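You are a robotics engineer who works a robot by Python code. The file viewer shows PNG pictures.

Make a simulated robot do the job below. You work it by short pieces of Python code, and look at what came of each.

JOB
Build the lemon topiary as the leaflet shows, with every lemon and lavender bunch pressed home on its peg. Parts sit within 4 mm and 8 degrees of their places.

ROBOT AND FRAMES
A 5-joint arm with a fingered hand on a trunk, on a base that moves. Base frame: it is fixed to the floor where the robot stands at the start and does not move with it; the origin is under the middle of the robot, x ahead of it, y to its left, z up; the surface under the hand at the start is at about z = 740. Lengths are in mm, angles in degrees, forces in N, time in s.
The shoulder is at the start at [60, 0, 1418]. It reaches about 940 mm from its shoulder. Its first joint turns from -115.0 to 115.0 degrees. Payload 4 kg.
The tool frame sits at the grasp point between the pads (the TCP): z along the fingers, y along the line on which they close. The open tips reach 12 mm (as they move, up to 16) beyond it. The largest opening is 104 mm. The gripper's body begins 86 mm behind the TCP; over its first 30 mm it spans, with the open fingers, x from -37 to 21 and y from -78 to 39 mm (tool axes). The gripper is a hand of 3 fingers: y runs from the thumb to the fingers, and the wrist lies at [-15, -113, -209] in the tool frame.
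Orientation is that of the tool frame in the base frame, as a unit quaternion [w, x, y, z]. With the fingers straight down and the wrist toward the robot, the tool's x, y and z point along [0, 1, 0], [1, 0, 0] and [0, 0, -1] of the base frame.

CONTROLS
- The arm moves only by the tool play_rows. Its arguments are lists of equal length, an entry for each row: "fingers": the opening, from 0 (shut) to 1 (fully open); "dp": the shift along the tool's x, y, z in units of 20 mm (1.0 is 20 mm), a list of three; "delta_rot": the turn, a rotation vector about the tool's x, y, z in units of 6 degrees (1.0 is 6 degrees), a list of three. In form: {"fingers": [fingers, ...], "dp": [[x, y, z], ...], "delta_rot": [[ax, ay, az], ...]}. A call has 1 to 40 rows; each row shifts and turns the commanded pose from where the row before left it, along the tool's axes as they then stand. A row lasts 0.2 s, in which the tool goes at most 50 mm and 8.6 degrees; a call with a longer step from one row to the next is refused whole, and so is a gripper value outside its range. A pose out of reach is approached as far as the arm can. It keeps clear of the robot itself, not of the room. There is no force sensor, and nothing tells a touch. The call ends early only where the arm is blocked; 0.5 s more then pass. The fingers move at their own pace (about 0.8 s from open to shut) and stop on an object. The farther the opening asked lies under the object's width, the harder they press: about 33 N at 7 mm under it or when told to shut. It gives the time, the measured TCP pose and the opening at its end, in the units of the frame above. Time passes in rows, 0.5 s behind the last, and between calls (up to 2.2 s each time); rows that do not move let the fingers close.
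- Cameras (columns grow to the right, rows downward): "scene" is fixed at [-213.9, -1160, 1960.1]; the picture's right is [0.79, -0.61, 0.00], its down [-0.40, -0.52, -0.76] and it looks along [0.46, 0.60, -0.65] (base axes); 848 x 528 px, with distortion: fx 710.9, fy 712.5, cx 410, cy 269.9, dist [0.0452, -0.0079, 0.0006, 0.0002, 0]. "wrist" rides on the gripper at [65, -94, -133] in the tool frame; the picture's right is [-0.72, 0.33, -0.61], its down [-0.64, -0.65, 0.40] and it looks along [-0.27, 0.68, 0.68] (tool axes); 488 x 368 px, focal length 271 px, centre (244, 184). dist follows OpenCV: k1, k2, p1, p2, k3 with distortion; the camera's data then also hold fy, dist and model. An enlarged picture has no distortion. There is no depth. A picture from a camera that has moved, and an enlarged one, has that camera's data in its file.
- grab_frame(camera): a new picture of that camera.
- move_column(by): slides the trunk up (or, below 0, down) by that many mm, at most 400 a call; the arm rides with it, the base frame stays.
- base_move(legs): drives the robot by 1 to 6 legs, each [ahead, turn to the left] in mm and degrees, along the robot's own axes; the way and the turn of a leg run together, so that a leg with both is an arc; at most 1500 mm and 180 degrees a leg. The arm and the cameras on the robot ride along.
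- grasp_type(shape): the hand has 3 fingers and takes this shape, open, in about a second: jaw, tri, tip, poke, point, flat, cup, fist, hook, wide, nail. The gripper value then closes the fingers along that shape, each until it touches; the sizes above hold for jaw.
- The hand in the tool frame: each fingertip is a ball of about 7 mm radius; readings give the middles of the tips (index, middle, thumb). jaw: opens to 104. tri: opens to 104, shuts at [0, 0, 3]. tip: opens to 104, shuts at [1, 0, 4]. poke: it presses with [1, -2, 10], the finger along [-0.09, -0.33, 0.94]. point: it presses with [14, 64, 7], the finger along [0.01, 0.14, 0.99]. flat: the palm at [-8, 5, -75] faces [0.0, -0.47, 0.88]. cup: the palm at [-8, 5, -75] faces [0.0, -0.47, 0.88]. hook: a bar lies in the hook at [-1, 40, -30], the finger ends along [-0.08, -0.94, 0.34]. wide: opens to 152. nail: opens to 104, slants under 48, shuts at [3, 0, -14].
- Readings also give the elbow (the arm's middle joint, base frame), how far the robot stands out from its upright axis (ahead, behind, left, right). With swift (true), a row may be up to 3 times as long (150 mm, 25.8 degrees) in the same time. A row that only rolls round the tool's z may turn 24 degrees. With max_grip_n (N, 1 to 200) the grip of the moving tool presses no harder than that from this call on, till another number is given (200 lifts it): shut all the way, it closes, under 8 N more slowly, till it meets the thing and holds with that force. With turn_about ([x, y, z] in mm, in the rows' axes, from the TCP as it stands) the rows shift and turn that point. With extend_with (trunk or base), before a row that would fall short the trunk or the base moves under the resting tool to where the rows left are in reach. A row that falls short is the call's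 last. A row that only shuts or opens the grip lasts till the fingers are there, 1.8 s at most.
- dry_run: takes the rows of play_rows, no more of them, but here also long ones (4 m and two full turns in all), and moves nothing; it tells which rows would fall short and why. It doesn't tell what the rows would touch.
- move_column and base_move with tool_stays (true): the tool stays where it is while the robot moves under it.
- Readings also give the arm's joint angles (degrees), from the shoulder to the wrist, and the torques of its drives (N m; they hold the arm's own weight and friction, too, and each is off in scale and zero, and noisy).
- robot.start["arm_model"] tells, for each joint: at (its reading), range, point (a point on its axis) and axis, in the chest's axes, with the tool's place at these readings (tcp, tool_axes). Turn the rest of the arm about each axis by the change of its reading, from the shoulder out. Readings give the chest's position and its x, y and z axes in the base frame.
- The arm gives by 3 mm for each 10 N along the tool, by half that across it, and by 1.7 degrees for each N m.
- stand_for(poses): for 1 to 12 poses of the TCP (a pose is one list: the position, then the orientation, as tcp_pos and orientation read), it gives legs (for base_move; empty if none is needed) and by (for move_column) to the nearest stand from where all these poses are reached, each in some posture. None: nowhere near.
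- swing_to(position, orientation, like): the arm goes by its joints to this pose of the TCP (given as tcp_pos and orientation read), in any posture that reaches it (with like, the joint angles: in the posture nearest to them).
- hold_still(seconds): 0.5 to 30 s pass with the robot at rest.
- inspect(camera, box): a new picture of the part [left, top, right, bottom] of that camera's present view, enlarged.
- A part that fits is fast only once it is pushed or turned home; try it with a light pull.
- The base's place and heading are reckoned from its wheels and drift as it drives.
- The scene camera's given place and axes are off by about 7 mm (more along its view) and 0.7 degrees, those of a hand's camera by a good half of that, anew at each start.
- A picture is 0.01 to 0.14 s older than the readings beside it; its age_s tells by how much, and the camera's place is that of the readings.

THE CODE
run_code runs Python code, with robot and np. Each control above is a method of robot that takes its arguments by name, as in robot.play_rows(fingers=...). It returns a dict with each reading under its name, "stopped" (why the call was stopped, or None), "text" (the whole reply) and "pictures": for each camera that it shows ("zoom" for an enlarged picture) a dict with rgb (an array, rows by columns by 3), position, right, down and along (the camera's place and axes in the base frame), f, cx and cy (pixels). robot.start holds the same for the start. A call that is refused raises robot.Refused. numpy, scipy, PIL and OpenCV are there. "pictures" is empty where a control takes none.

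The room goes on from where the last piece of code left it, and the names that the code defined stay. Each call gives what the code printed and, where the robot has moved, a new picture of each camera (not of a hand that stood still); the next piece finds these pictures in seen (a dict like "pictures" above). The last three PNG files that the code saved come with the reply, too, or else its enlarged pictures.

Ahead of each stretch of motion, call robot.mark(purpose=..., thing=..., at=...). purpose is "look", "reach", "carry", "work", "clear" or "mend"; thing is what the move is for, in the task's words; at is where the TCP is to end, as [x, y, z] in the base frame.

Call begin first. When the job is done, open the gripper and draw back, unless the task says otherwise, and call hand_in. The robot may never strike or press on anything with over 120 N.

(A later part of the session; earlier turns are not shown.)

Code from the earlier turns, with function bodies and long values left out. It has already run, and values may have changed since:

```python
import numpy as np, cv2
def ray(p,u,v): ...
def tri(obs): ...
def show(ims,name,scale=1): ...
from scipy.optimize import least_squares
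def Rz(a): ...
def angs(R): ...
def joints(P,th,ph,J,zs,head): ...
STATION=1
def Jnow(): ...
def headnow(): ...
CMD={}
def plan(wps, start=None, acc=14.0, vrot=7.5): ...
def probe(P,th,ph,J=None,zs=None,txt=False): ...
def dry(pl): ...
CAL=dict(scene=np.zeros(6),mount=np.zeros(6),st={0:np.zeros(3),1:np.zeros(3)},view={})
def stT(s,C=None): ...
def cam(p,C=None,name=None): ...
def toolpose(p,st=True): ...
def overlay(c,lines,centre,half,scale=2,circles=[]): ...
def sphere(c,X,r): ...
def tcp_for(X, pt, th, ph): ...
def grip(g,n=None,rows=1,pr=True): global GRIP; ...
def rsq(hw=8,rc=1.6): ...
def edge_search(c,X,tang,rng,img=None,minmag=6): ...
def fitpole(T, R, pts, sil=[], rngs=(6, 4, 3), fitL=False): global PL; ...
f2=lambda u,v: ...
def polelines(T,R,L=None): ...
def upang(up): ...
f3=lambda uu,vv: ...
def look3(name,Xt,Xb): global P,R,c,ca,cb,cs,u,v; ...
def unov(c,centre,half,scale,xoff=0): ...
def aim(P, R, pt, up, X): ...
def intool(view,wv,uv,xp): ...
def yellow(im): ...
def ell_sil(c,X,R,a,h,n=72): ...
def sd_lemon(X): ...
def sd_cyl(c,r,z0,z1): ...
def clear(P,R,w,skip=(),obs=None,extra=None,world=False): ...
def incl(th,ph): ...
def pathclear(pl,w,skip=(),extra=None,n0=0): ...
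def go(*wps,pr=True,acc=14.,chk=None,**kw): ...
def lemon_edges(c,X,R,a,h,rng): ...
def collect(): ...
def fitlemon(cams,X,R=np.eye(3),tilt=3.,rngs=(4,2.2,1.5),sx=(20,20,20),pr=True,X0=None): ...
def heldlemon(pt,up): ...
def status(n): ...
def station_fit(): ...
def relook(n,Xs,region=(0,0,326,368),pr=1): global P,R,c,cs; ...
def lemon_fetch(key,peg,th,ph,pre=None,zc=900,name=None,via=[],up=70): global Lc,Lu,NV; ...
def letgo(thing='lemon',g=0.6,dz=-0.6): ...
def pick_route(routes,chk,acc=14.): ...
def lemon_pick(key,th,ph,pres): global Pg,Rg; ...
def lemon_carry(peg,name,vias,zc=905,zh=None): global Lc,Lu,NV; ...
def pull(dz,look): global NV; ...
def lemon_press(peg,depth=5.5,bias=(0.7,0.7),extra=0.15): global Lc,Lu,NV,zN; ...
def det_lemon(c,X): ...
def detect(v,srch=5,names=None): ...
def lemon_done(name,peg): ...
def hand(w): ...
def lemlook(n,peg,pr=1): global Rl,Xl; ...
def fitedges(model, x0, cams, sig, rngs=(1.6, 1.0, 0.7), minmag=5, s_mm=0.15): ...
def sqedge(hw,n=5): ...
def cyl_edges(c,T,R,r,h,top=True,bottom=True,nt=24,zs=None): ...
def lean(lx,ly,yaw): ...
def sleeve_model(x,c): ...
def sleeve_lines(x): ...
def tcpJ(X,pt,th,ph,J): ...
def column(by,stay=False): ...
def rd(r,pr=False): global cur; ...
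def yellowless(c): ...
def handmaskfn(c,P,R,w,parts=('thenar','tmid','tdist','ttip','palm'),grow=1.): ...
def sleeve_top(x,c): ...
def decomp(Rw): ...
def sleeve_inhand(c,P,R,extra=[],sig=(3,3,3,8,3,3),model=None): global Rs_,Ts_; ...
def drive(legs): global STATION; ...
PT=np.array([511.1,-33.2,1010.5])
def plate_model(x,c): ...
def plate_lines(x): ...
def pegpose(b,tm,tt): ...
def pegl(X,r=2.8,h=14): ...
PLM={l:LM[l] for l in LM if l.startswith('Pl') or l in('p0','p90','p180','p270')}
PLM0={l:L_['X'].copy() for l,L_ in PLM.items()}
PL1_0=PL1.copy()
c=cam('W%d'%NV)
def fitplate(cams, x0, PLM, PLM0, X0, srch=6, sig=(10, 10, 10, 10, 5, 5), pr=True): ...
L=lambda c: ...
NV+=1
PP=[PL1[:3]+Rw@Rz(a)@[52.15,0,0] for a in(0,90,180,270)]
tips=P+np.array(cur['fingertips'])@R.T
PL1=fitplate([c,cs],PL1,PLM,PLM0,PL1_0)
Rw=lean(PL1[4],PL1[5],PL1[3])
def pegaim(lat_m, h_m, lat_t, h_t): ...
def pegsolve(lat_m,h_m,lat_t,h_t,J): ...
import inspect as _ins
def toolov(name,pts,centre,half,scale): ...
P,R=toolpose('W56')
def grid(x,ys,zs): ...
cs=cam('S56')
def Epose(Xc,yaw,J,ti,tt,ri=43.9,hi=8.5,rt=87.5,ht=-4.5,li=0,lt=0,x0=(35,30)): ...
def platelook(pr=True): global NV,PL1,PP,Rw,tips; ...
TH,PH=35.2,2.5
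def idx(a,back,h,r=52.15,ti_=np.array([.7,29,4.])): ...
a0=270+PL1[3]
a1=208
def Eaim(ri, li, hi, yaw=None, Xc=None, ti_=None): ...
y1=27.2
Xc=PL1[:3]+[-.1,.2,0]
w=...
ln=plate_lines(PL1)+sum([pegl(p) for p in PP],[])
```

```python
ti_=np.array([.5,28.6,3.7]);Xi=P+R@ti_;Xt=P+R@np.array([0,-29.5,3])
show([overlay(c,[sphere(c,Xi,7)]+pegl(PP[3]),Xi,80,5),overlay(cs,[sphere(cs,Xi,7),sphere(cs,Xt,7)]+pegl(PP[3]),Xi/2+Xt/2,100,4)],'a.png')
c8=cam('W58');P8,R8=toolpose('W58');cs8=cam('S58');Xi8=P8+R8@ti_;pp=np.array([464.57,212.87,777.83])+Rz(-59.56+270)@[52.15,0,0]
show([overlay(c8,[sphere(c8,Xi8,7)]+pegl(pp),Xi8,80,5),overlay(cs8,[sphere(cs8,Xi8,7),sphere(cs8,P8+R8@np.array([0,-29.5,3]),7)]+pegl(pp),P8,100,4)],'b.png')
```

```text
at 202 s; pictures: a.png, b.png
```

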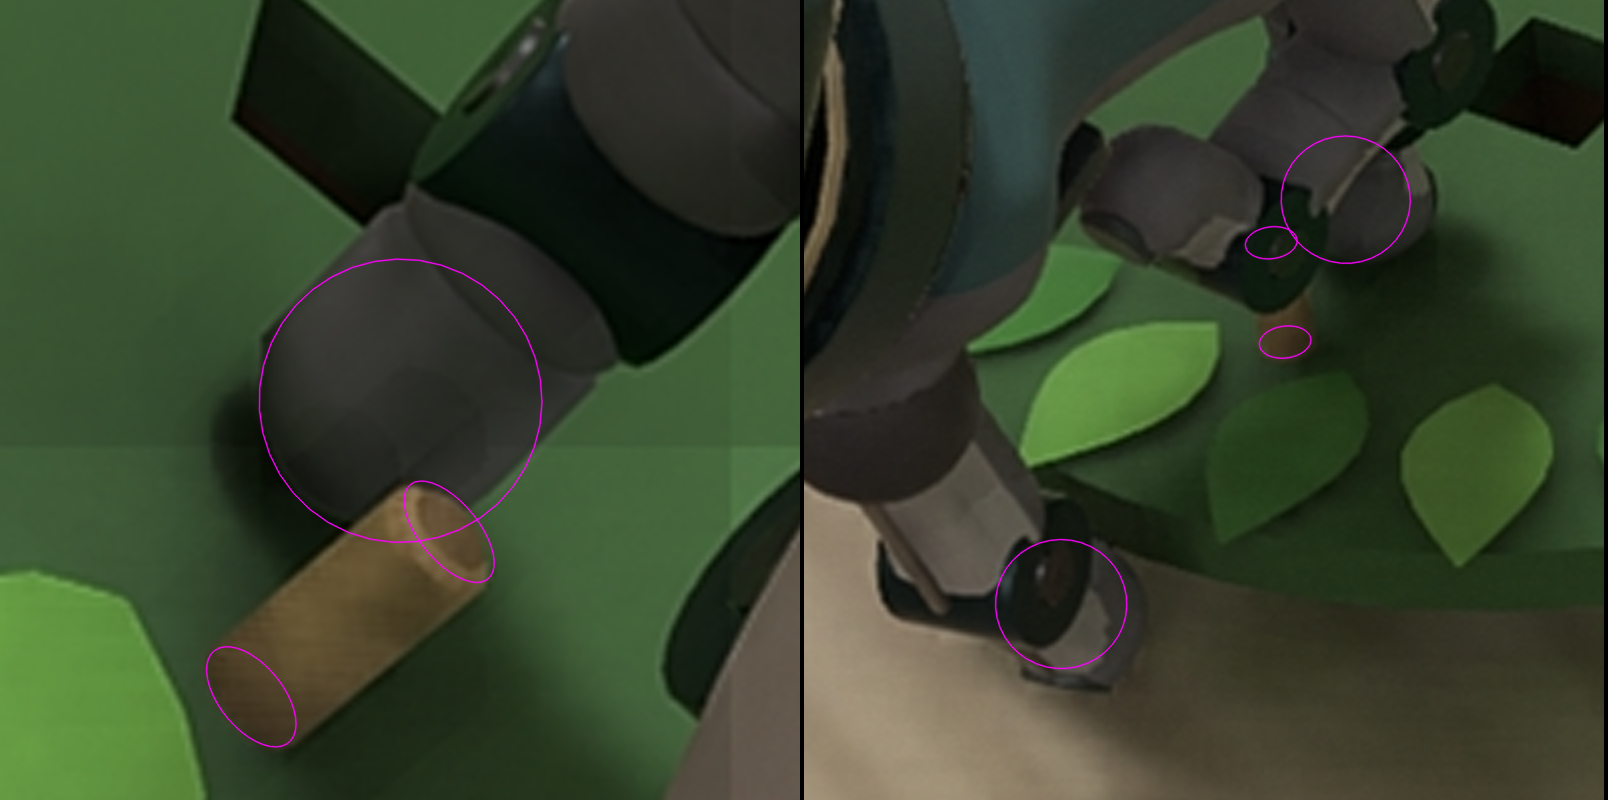

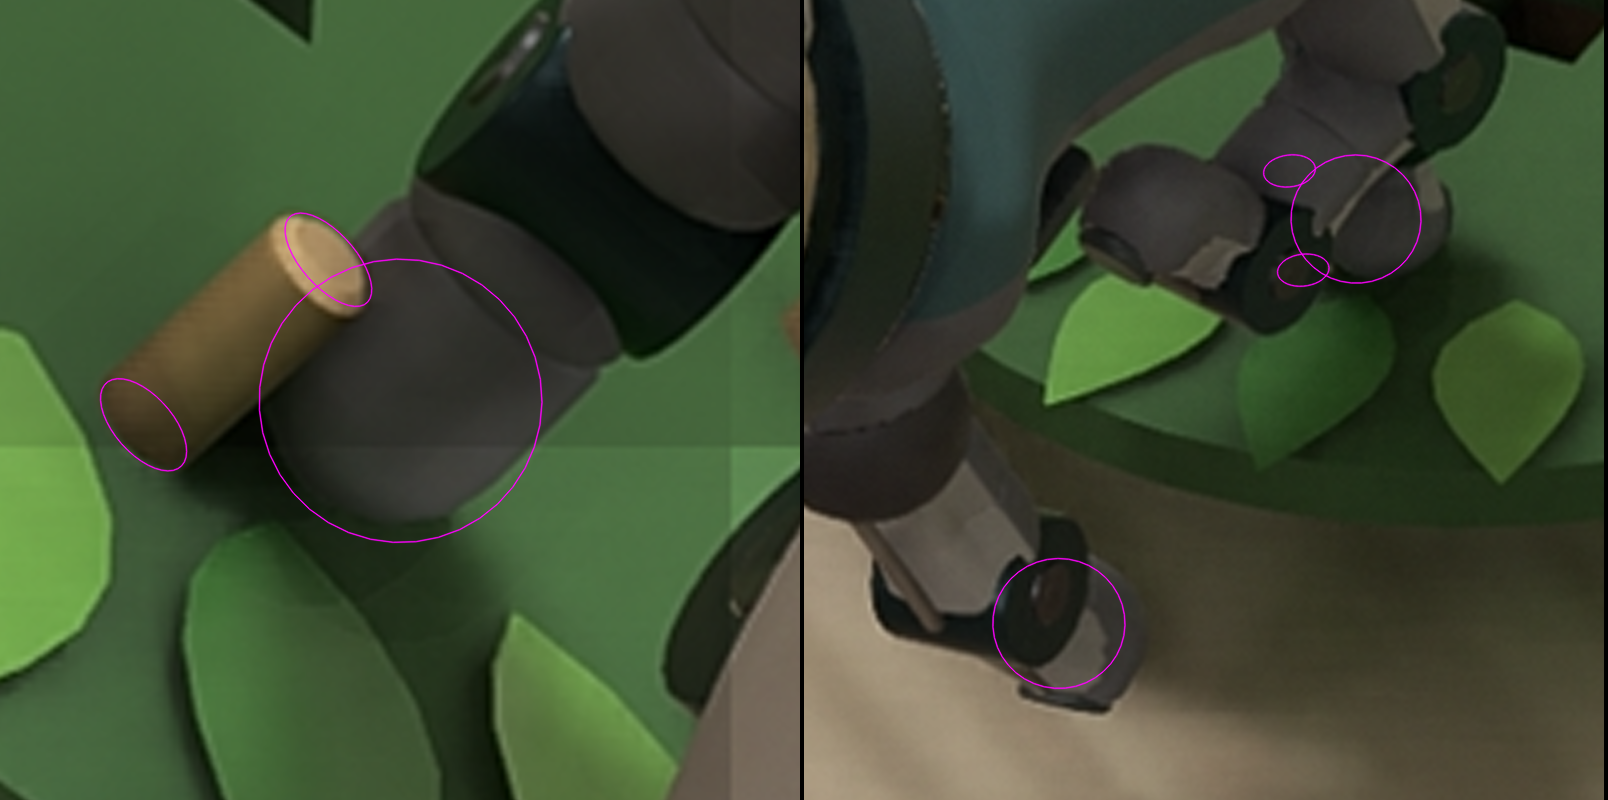

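```python
Xc_=P+R@np.array([0,-42,-20])
show([overlay(c,[],Xc_,160,2.6),overlay(cs,[],Xc_,70,6)],'a.png')
Xd_=P+R@np.array([0,36,-10])
show([overlay(c,[],Xd_,104,4),overlay(cs,[],Xd_,70,6)],'b.png')
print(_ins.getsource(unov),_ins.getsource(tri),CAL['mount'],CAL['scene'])
```

```text
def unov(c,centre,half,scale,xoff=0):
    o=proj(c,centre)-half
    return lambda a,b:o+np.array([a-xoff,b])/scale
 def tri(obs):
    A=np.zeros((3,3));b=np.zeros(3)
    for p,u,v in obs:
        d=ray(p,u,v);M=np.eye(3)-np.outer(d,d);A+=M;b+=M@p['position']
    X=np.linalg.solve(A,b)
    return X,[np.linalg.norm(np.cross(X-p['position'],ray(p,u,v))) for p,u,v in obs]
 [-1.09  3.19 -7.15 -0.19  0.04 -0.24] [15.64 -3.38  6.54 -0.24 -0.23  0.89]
at 202 s; pictures: a.png, b.png
```

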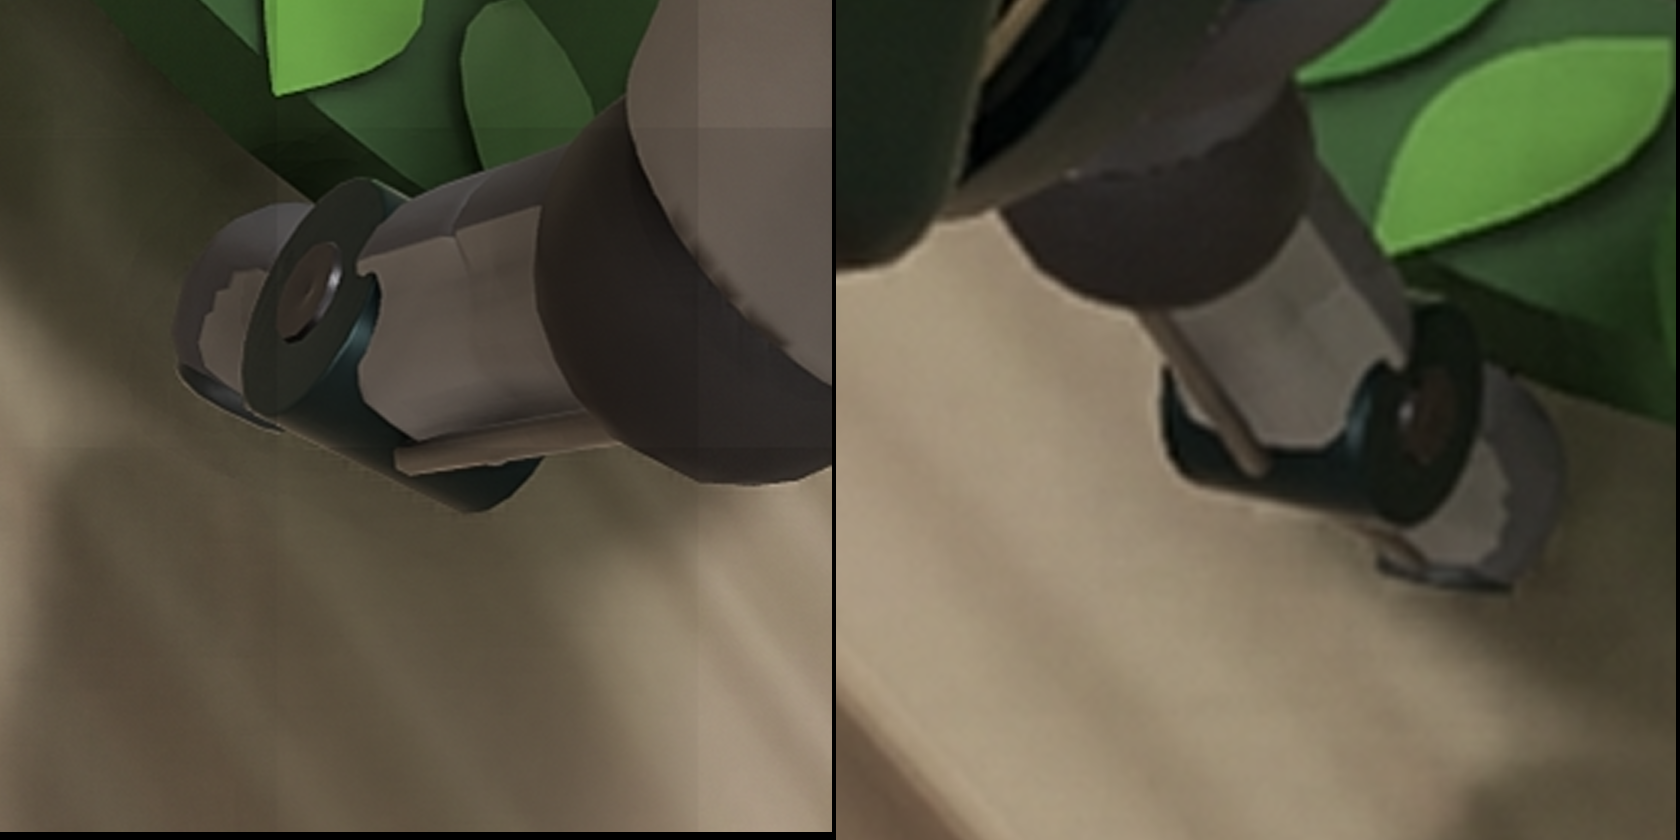

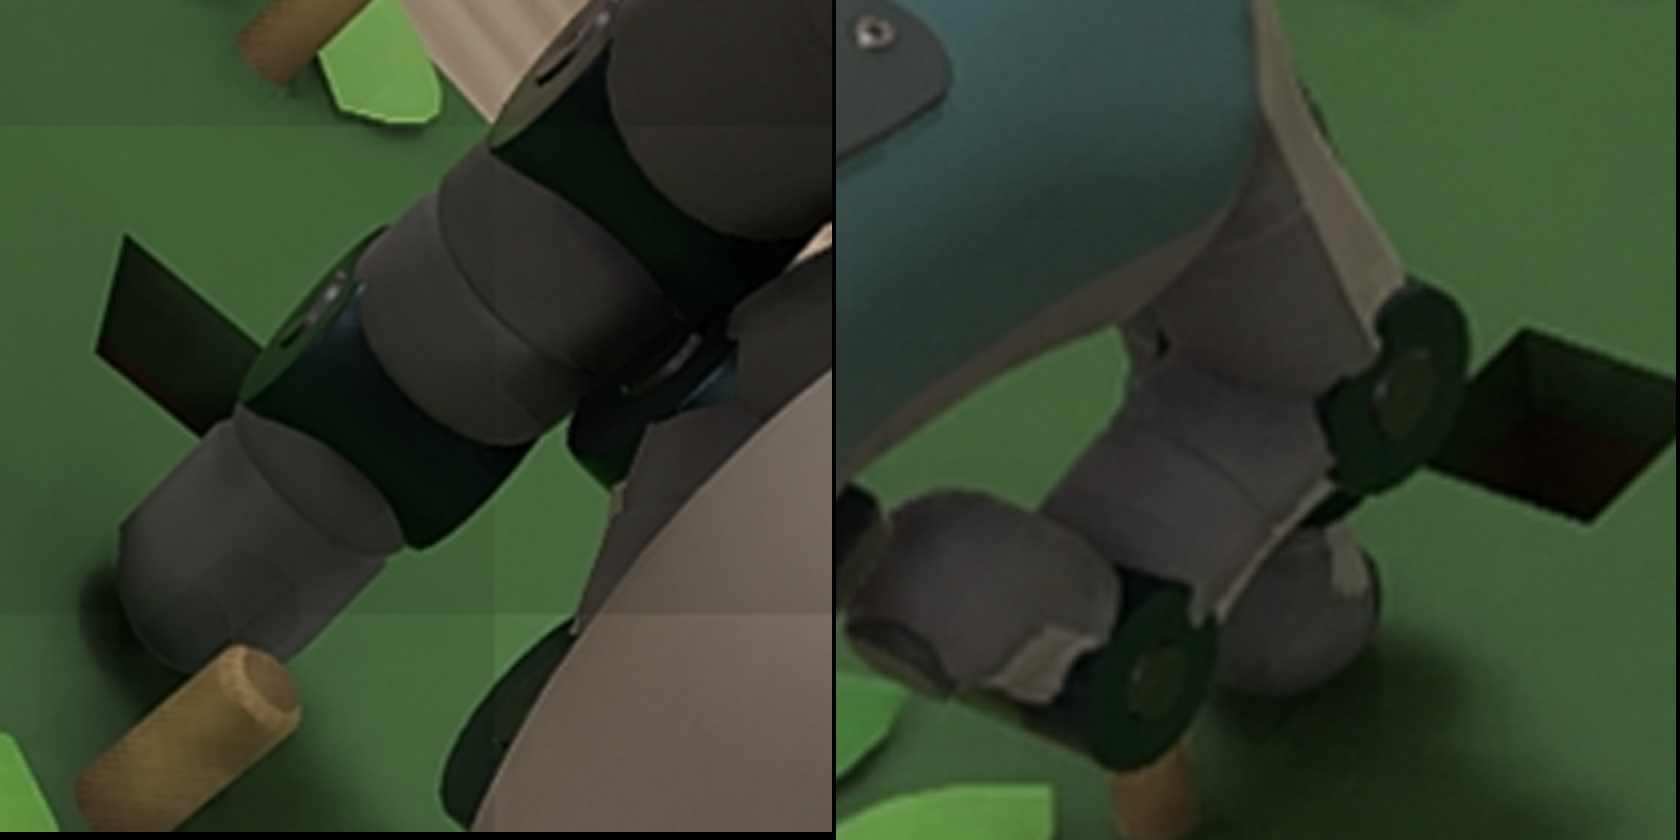

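```python
uw=unov(c,Xc_,160,2.6);us=unov(cs,Xc_,70,6,836)
X,res=tri([(c,*uw(402,461)),(cs,*us(1259,467))]);print('rod end',R.T@(X-P),res)
X,res=tri([(c,*uw(230,400)),(cs,*us(1444,580))]);print('nail',R.T@(X-P),res)
o1=R.T@(c['position']-P);d1=R.T@ray(c,*uw(305,291));o2=R.T@(cs['position']-P);d2=R.T@ray(cs,*us(1432,416))
s=np.linalg.solve(np.c_[d1[1:],-d2[1:]],(o2-o1)[1:]);print('caps',o1+s[0]*d1,o2+s[1]*d2,d1,d2)
for xx in(10,11,12,13): print(xx,o1+d1*(xx-o1[0])/d1[0],o2+d2*(-xx-o2[0])/d2[0])
# index tip as a sphere seen in both
uw2=unov(c,Xd_,104,4);us2=unov(cs,Xd_,70,6,836)
pw=[uw2(*p) for p in[(119,570),(126,615),(150,650),(180,668),(300,648)]];ps_=[us2(*p) for p in[(1230,685),(1270,697),(1310,692),(1345,672),(1370,635),(1375,600)]]
def f(x):
    X=P+R@x[:3];return [np.linalg.norm(np.cross(X-q['position'],ray(q,*p)))-x[3] for q,pp in((c,pw),(cs,ps_)) for p in pp]+[(x[3]-7)*.3]
s=least_squares(f,[0,28,3,7]);print(s.x,s.fun)
```

```text
rod end [ -1.26 -44.32 -18.15] [np.float64(0.15178360917740194), np.float64(0.1517836091773385)]
nail [ -1.54 -34.55  10.72] [np.float64(0.06620299357582105), np.float64(0.06620299357588584)]
caps [ -5.51 -21.18  14.82] [  9.74 -21.18  14.82] [-0.38  0.43  0.81] [0.49 0.35 0.8 ]
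10 [ 10.   -38.64 -18.02] [-10.   -35.3  -17.24]
11 [ 11.   -39.77 -20.14] [-11.   -36.02 -18.86]
12 [ 12.   -40.89 -22.25] [-12.   -36.73 -20.48]
13 [ 13.   -42.02 -24.37] [-13.   -37.45 -22.11]
[-0.55 30.92  6.63  6.7 ] [-0.05 -0.08 -0.18 -0.38 -0.2   0.38  0.21  0.09  0.07  0.07  0.05 -0.09]
at 202 s; pictures: none, as the robot has not moved
```

```python
u_=Rz(26.5)@[1,0,0]
robot.mark(purpose='reach',thing='big plate',at=(CMD['P']-3*u_+[0,0,3.5]).round().tolist())
go(dict(d=-3*u_+[0,0,3.5],v=5))
grip(0.15,7,rows=2)
platelook()
ln=plate_lines(PL1)+sum([pegl(p) for p in PP],[])
show([overlay(c,ln,PP[3],200,2.1),overlay(cs,ln,PP[3],120,3.5)],'a.png')
```

```text
t 202.7 rows 2 P [401.35 182.7  784.56] err [-1.17 -2.   -0.27] ang [26.56 35.18  2.48] aerr [-0.03 -0.02 -0.02] grip 43.4 tq [-1.35, -16.07, -1.82, -0.95, 0.1] 
t 204.0 grip 28.4 [[0.0, 21.8, 4.2], [-9.6, -2.7, -54.0], [0.3, -21.5, 3.1]] None
W60 14 marks; view [ 0.08  0.5  -0.21  0.01  0.02  0.07] hand-cmd [-0.26 -0.17 -0.09]
plate [465.06 212.23 777.78 -64.04  -0.02  -0.37] sd [0.19 0.13 0.16 0.11 0.12 0.16] [12, 11] res 0.52
tips in plate [[ -1.4 -47.7   9.7]
 [ -2.7 -89.3  -2.3]] tool [[0.0, 21.8, 4.2], [-9.6, -2.7, -54.0], [0.3, -21.5, 3.1]]
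at 204 s; pictures: scene, wrist, t.png, a.png
```

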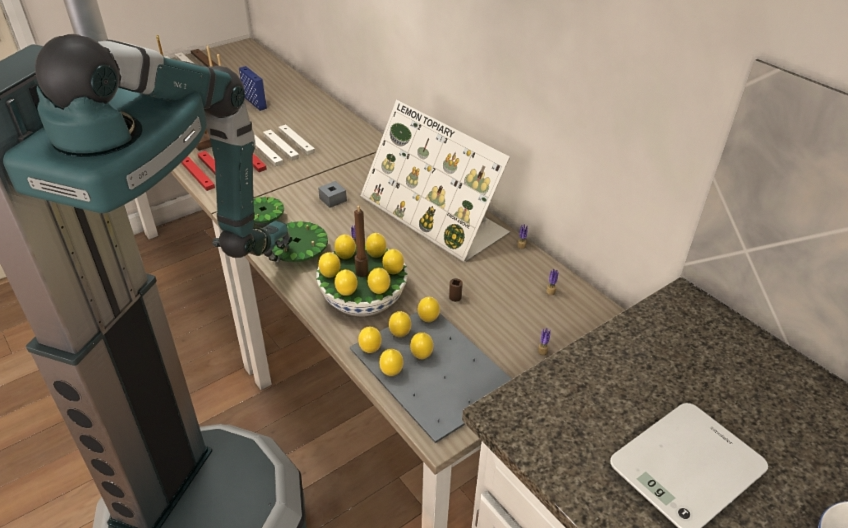

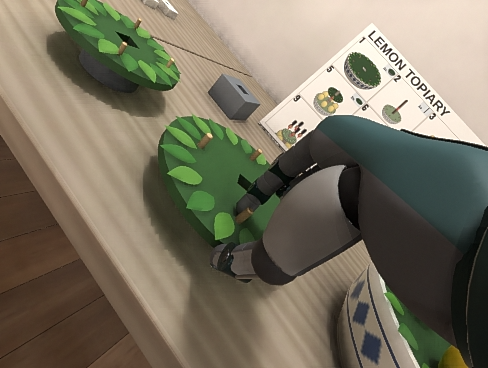

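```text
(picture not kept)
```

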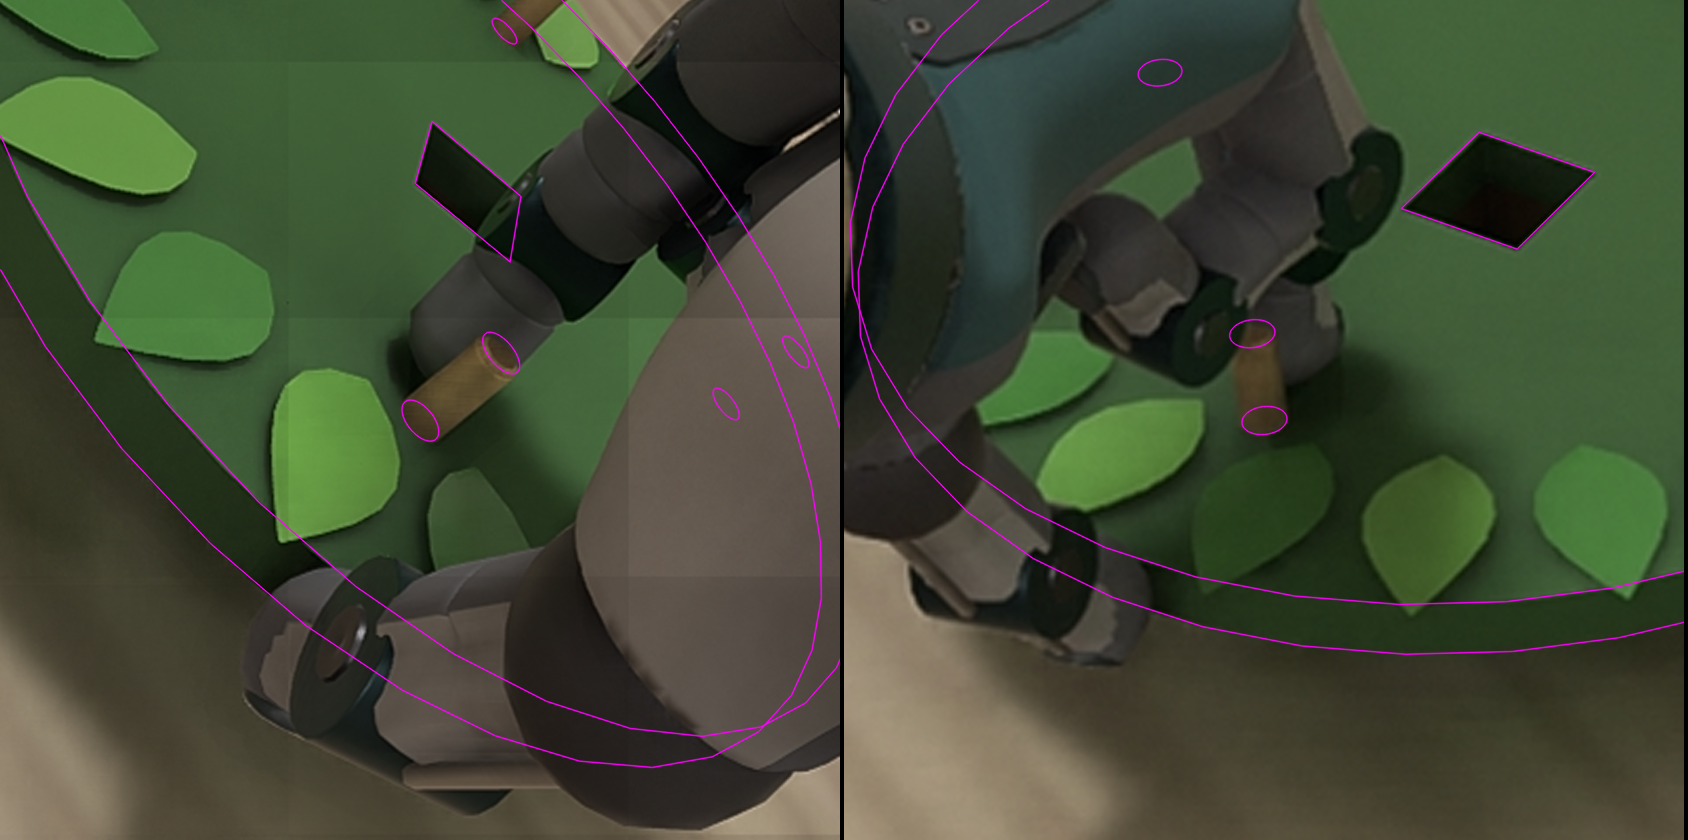

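```python
def inhandplate():
    a=R.T@(PL1[:3]-P);up=R.T@Rw[:,2];print('in hand',a,'up',up,'->',np.round(upang(up),2),'yaw-psi',round(PL1[3]+90-angs(R)[0],2),'grip',cur['grip_width']);return a,up
a0_,up0=inhandplate()
robot.mark(purpose='carry',thing='big plate',at=(CMD['P']+[0,0,6]).round().tolist())
go(dict(d=[0,0,6],v=3),max_grip_n=10)
PL1[2]+=4
platelook();a1_,up1=inhandplate()
ln=plate_lines(PL1)+sum([pegl(p) for p in PP],[])
show([overlay(c,ln,PL1[:3],340,1.25),overlay(cs,ln,PL1[:3],220,1.9)],'a.png')
```

```text
in hand [-0.93 64.36 27.84] up [ 0.03  0.3  -0.95] -> [35.43  2.17] yaw-psi -0.56 grip 28.4
t 204.9 rows 2 P [402.37 185.03 790.41] err [-0.16  0.33 -0.42] ang [26.65 35.41  2.52] aerr [0.04 0.21 0.02] grip 27.6 tq [-1.02, -16.14, -1.25, -1.03, 0.09] 
W61 15 marks; view [-0.11 -0.61  0.25  0.01 -0.02  0.  ] hand-cmd [-0.46 -0.26  0.43]
plate [465.28 211.3  784.63 -64.54  -0.44  -0.94] sd [0.19 0.13 0.15 0.1  0.12 0.15] [12, 11] res 0.36
tips in plate [[ -1.8 -47.7   9.9]
 [ -2.8 -89.5  -1.6]] tool [[0.0, 21.8, 4.2], [-8.5, -3.5, -57.2], [0.3, -21.5, 3.1]]
in hand [-1.69 64.62 27.47] up [ 0.02  0.29 -0.96] -> [36.12  1.77] yaw-psi -1.03 grip 27.6
at 205 s; pictures: scene, wrist, t.png, a.png
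```

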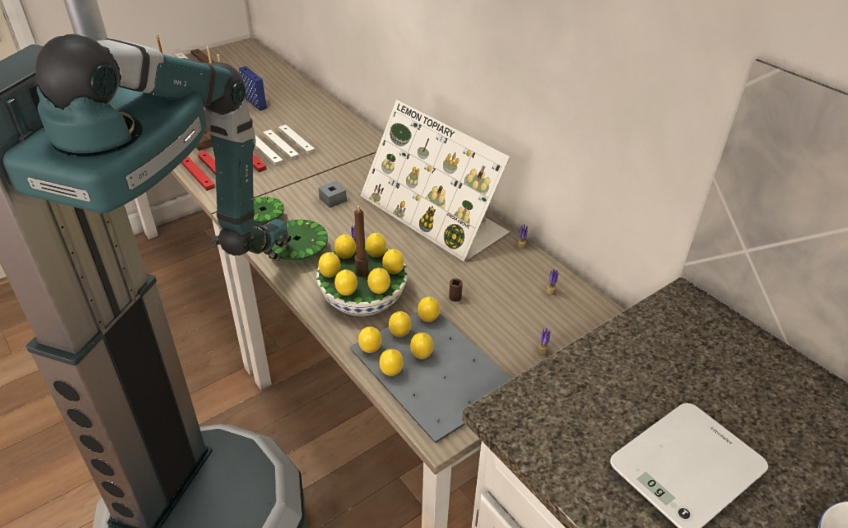

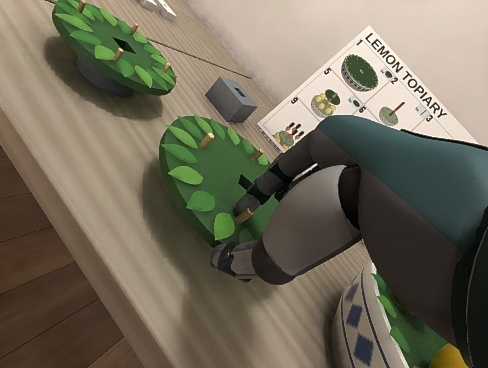

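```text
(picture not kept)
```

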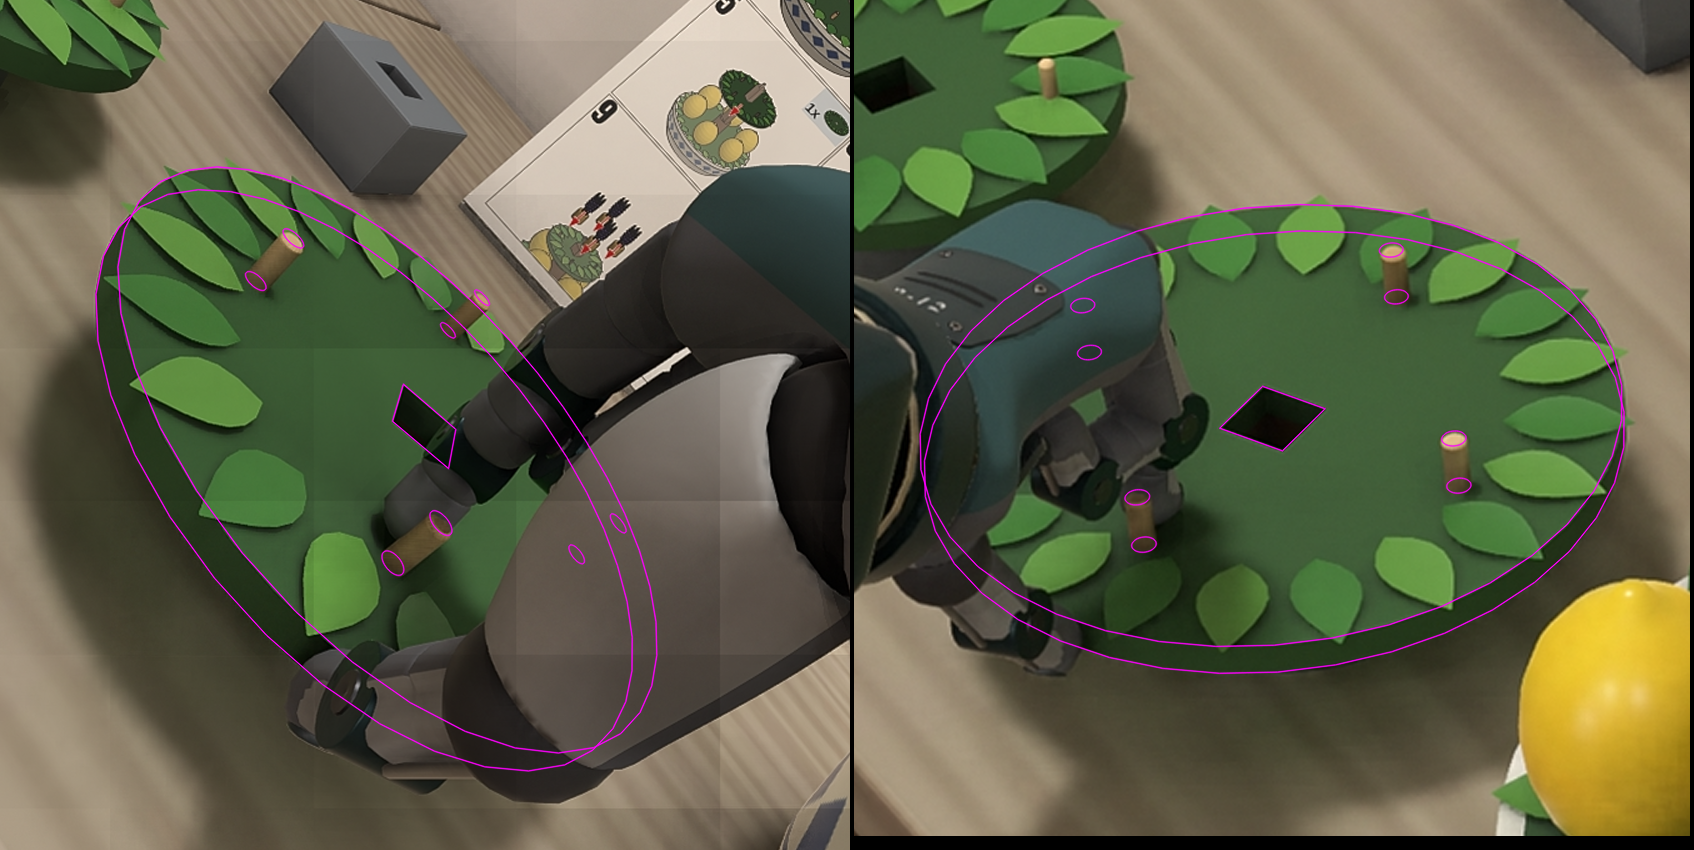

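```python
robot.mark(purpose='carry',thing='big plate',at=(CMD['P']+[0,0,90]).round().tolist())
go(dict(d=[0,0,32],v=10,b=5),dict(d=[0,0,58],v=24),acc=8)
PL1[2]+=90
platelook();a2_,up2=inhandplate()
ln=plate_lines(PL1)+sum([pegl(p) for p in PP],[])
show([overlay(c,ln,PL1[:3],400,1.05),overlay(cs,ln,PL1[:3]-[0,0,30],260,1.6)],'a.png')
```

```text
t 206.7 rows 8 P [401.19 183.38 881.74] err [-1.34 -1.32  0.91] ang [26.62 35.4   2.5 ] aerr [ 0.   0.2 -0. ] grip 27.6 tq [-1.02, -17.88, -1.07, -1.13, 0.09] 
W62 9 marks; view [ 0.27  0.03 -0.4   0.06  0.02 -0.01] hand-cmd [-0.39 -0.87  0.25]
plate [464.99 210.04 875.02 -64.84  -0.61  -1.55] sd [0.19 0.12 0.14 0.1  0.11 0.14] [13, 10] res 0.39
tips in plate [[ -2.1 -47.    9.6]
 [ -2.7 -88.9  -1.6]] tool [[0.0, 21.8, 4.2], [-8.5, -3.5, -57.2], [0.3, -21.5, 3.1]]
in hand [-2.06 64.19 26.69] up [ 0.02  0.28 -0.96] -> [36.56  1.16] yaw-psi -1.29 grip 27.6
at 207 s; pictures: scene, wrist, t.png, a.png
```

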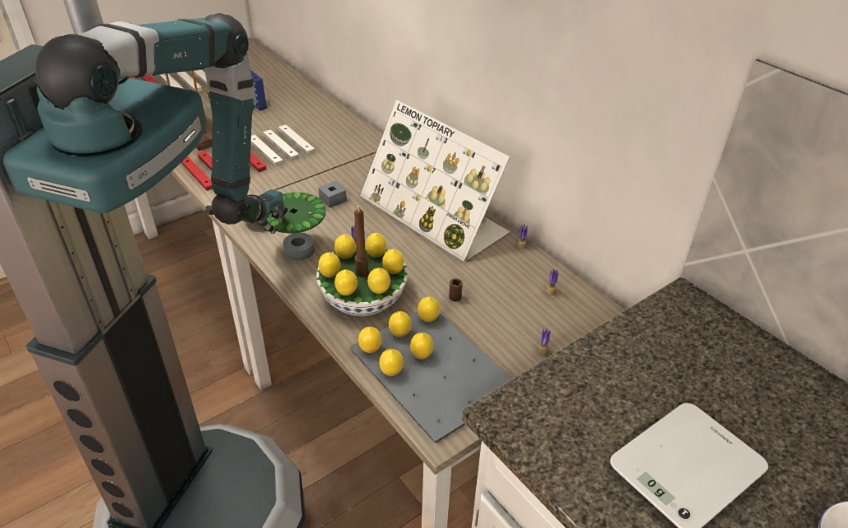

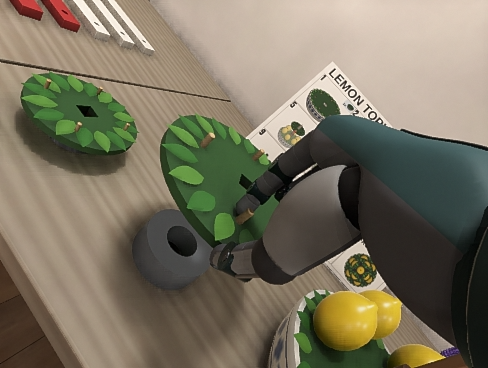

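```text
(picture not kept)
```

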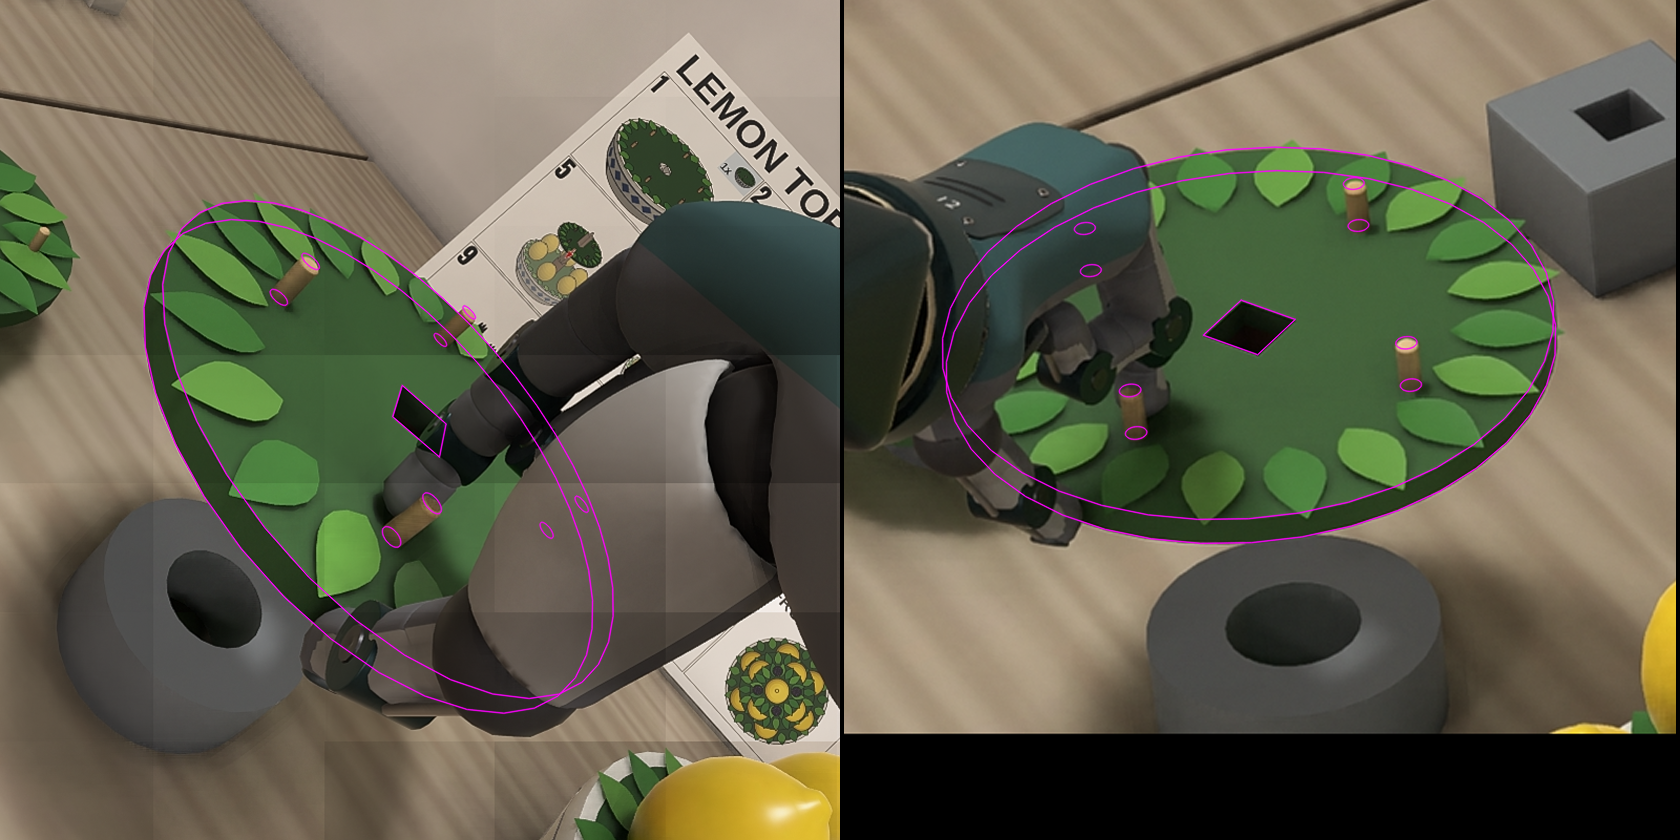

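```python
th_,ph_=upang(up2);th_-=0.15
Rp=R.T@Rw
ex=np.array([np.r_[a2_+Rp@[r*np.cos(a),r*np.sin(a),-4],4] for r in(78,60,40) for a in np.radians(np.arange(0,360,12))]+[np.r_[a2_+Rp@[0,0,-24],15]])
Ph,Rh=tcp_for([PT[0],PT[1],1060],a2_,th_,ph_);print(Ph,angs(Rh),'plate yaw',angs(Rh)[0]-1.29-0.18)
P0=CMD['P'].copy()
w=[dict(P=[P0[0]+12,P0[1]-25,990],th=th_,ph=ph_,b=60,v=36),dict(P=[Ph[0]-12,Ph[1]+120,Ph[2]+2],b=50,v=36),dict(P=Ph,b=3,v=30)]
pl=plan([dict(x,v=9) for x in w]);print(pathclear(pl,28,skip=('plate1',),extra=ex),len(pl),len(plan(w,acc=9)),dry(plan(w,acc=9)))
```

```text
[ 443.47  -26.19 1067.29] [-2.12 36.41  1.16] plate yaw -3.5909286135268736
[(9.0, 'polepeg', 'held', 36), (24.0, 'pole', 'held', 36), (49.0, 'tray', 'wrist', 0)] 37 13 would fall short: row 10, 11, 12 (row 10: the arm would meet the robot's body; short by 30.0 mm and 4.0 degrees; another posture of the arm reaches the last pose; with extend_with the robot looks for a place from which the rows are in reach)
at 207 s; pictures: scene, wrist
```

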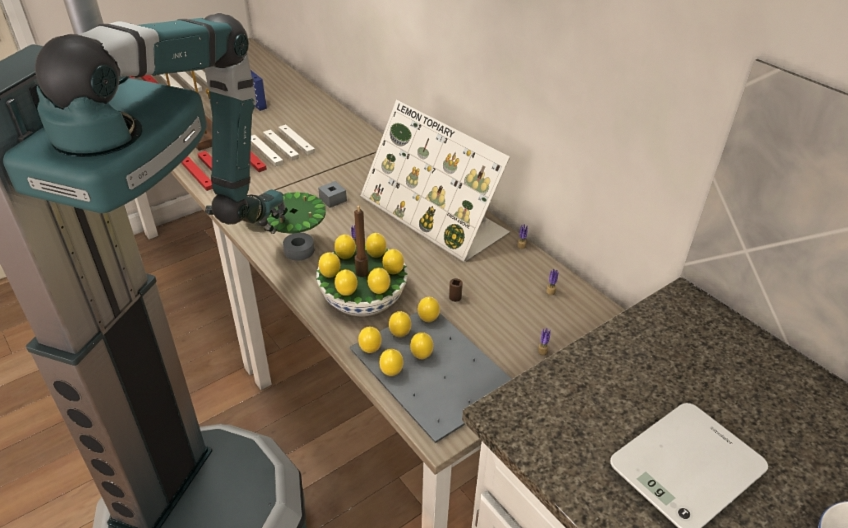

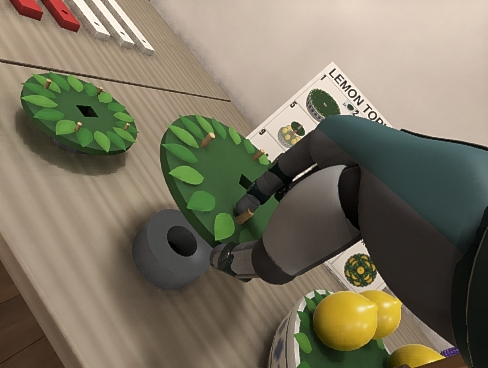

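```python
for dz in(0,-5,-10,-15,-20,-30):
    print(dz,[(dx,dy,probe(Ph+[dx,dy,dz],th_,ph_)) for dx,dy in[(0,0),(0,30),(-3,60),(-8,100),(10,0),(10,30),(10,60),(20,60)]])
print([ (p[0].round(),joints(p[0],p[3],p[4],Jnow(),cur['chest position'][2],headnow()).round()) for p in plan(w,acc=9)][7:])
```

```text
0 [(0, 0, True), (0, 30, True), (-3, 60, True), (-8, 100, True), (10, 0, True), (10, 30, True), (10, 60, True), (20, 60, True)]
-5 [(0, 0, True), (0, 30, True), (-3, 60, True), (-8, 100, True), (10, 0, True), (10, 30, True), (10, 60, True), (20, 60, True)]
-10 [(0, 0, True), (0, 30, True), (-3, 60, True), (-8, 100, True), (10, 0, True), (10, 30, True), (10, 60, True), (20, 60, True)]
-15 [(0, 0, True), (0, 30, True), (-3, 60, True), (-8, 100, True), (10, 0, True), (10, 30, True), (10, 60, True), (20, 60, True)]
-20 [(0, 0, True), (0, 30, True), (-3, 60, True), (-8, 100, True), (10, 0, True), (10, 30, True), (10, 60, True), (20, 60, True)]
-30 [(0, 0, True), (0, 30, True), (-3, 60, True), (-8, 100, True), (10, 0, True), (10, 30, True), (10, 60, True), (20, 60, True)]
[(array([ 432.,   80., 1063.]), array([-69.,  64., 132., -70.,   1., 349.])), (array([ 436.,   51., 1068.]), array([-65.,  63., 133., -70.,   1., 344.])), (array([ 439.,   21., 1068.]), array([-61.,  63., 134., -70.,   1., 343.])), (array([ 441.,   -3., 1068.]), array([-58.,  63., 134., -70.,   1., 344.])), (array([ 443.,  -19., 1067.]), array([-55.,  63., 133., -70.,   1., 345.])), (array([ 443.,  -26., 1067.]), array([-54.,  63., 133., -70.,   1., 345.]))]
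at 207 s; pictures: scene, wrist
```

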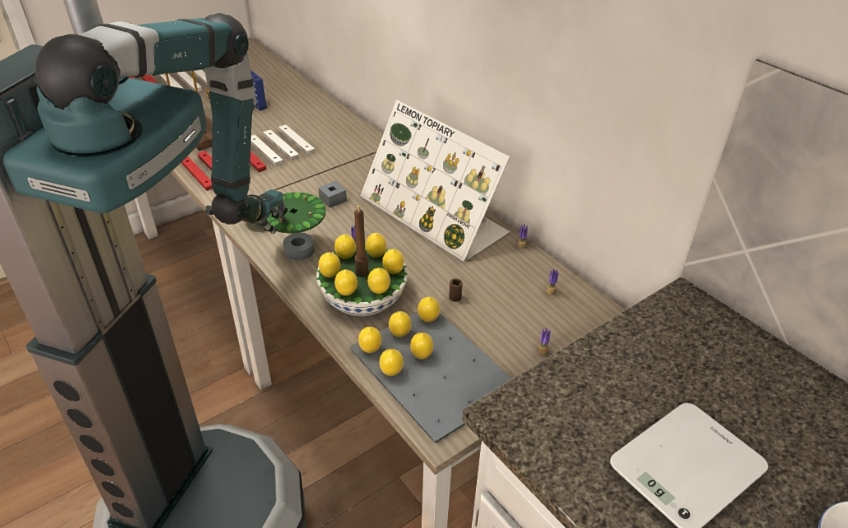

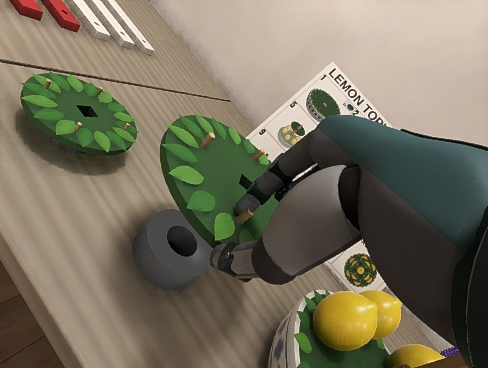

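```python
def mk(dx,dz,dth=0):
    return [dict(P=[P0[0]+15+dx/2,P0[1]-25,990],th=th_+dth,ph=ph_,b=60,v=36),dict(P=[Ph[0]+dx,Ph[1]+120,Ph[2]+dz],b=50,v=36),dict(P=Ph+[0,0,dz],b=3,v=30)]
for a in[(0,0),(0,-4),(0,-10),(15,0),(15,-4),(0,-20)]:
    print(a,dry(plan(mk(*a),acc=9))[:150])
```

```text
(0, 0) every row is in reach
(0, -4) every row is in reach
(0, -10) every row is in reach
(15, 0) every row is in reach
(15, -4) every row is in reach
(0, -20) every row is in reach
at 207 s; pictures: scene, wrist
```

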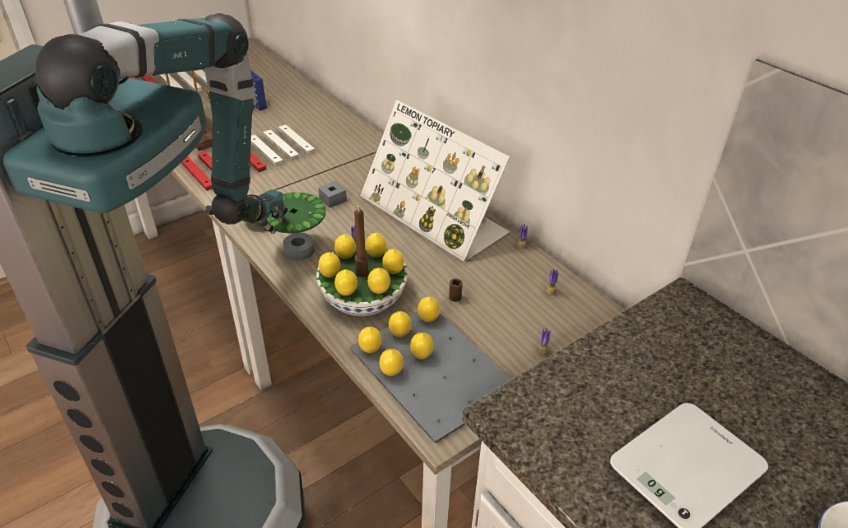

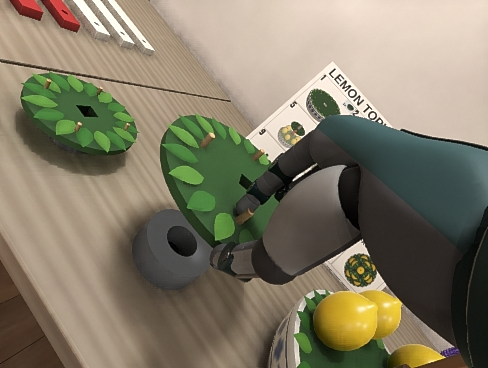

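```python
w=mk(12,-3);w[-1]['b']=4;w.append(dict(P=Ph+[0,0,-20],v=9))
robot.mark(purpose='carry',thing='big plate',at=w[-1]['P'].round().tolist())
go(*w,acc=9)
Pm,Rm=cur['Pm'],cur['Rm'];Rs,ts=stT(STATION);PL1[:3]=Rs@(Pm+Rm@a2_)+ts;PL1[3]=angs(Rs@Rm)[0]-1.5-90;PL1[4:6]=0
platelook();a3_,up3=inhandplate();print('off',PL1[:2]-PT[:2],'yaw',PL1[3]+90)
ln=plate_lines(PL1)+sum([pegl(p) for p in PP],[])+polelines(PT,Rz(-2))
show([overlay(c,ln,PL1[:3],400,1.05),overlay(cs,ln,PL1[:3]-[0,0,30],260,1.6)],'a.png')
```

```text
t 210.3 rows 15 P [ 441.36  -28.01 1048.77] err [-2.11 -1.82  1.48] ang [-2.15 36.52  1.17] aerr [-0.03  0.1   0.01] grip 16.8 tq [-1.24, -17.09, -1.05, -0.85, 0.06] 
W63 35 marks; view [ 1.37  0.77 -0.29 -0.01 -0.04  0.  ] hand-cmd [ 0.37 -0.2   1.81]
plate [ 508.97  -35.05 1041.35  -93.81    0.      0.  ] sd [10. 10. 10. 10.  5.  5.] [0, 0] res 0.00
tips in plate [[ -2.2 -51.7   7.9]
 [ -2.2 -81.1   0.1]] tool [[-0.9, 14.3, 4.1], [-9.3, -3.9, -46.9], [-0.6, -16.0, 3.2]]
in hand [-4.   61.64 26.3 ] up [ 0.02  0.28 -0.96] -> [36.47  1.18] yaw-psi -1.55 grip 16.8
off [-2.13 -1.85] yaw -3.8132626291110654
at 210 s; pictures: scene, wrist, t.png, a.png
```

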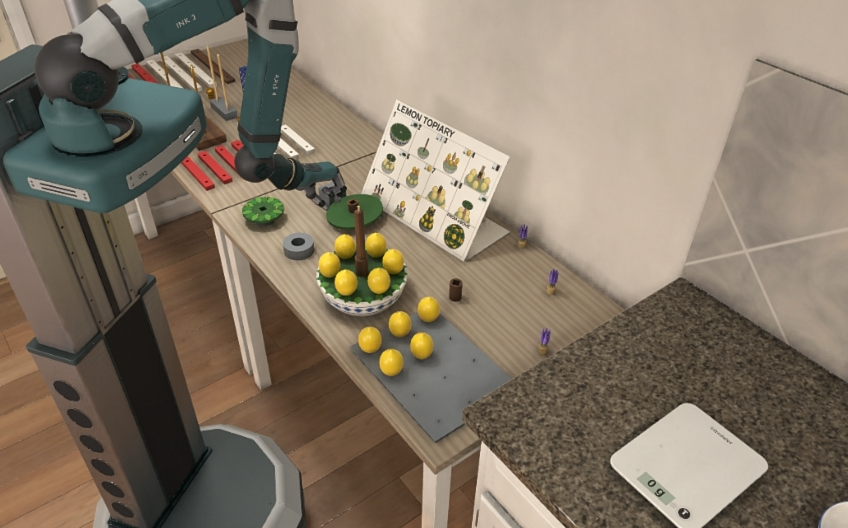

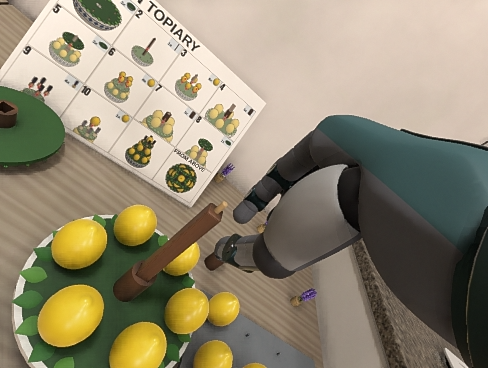

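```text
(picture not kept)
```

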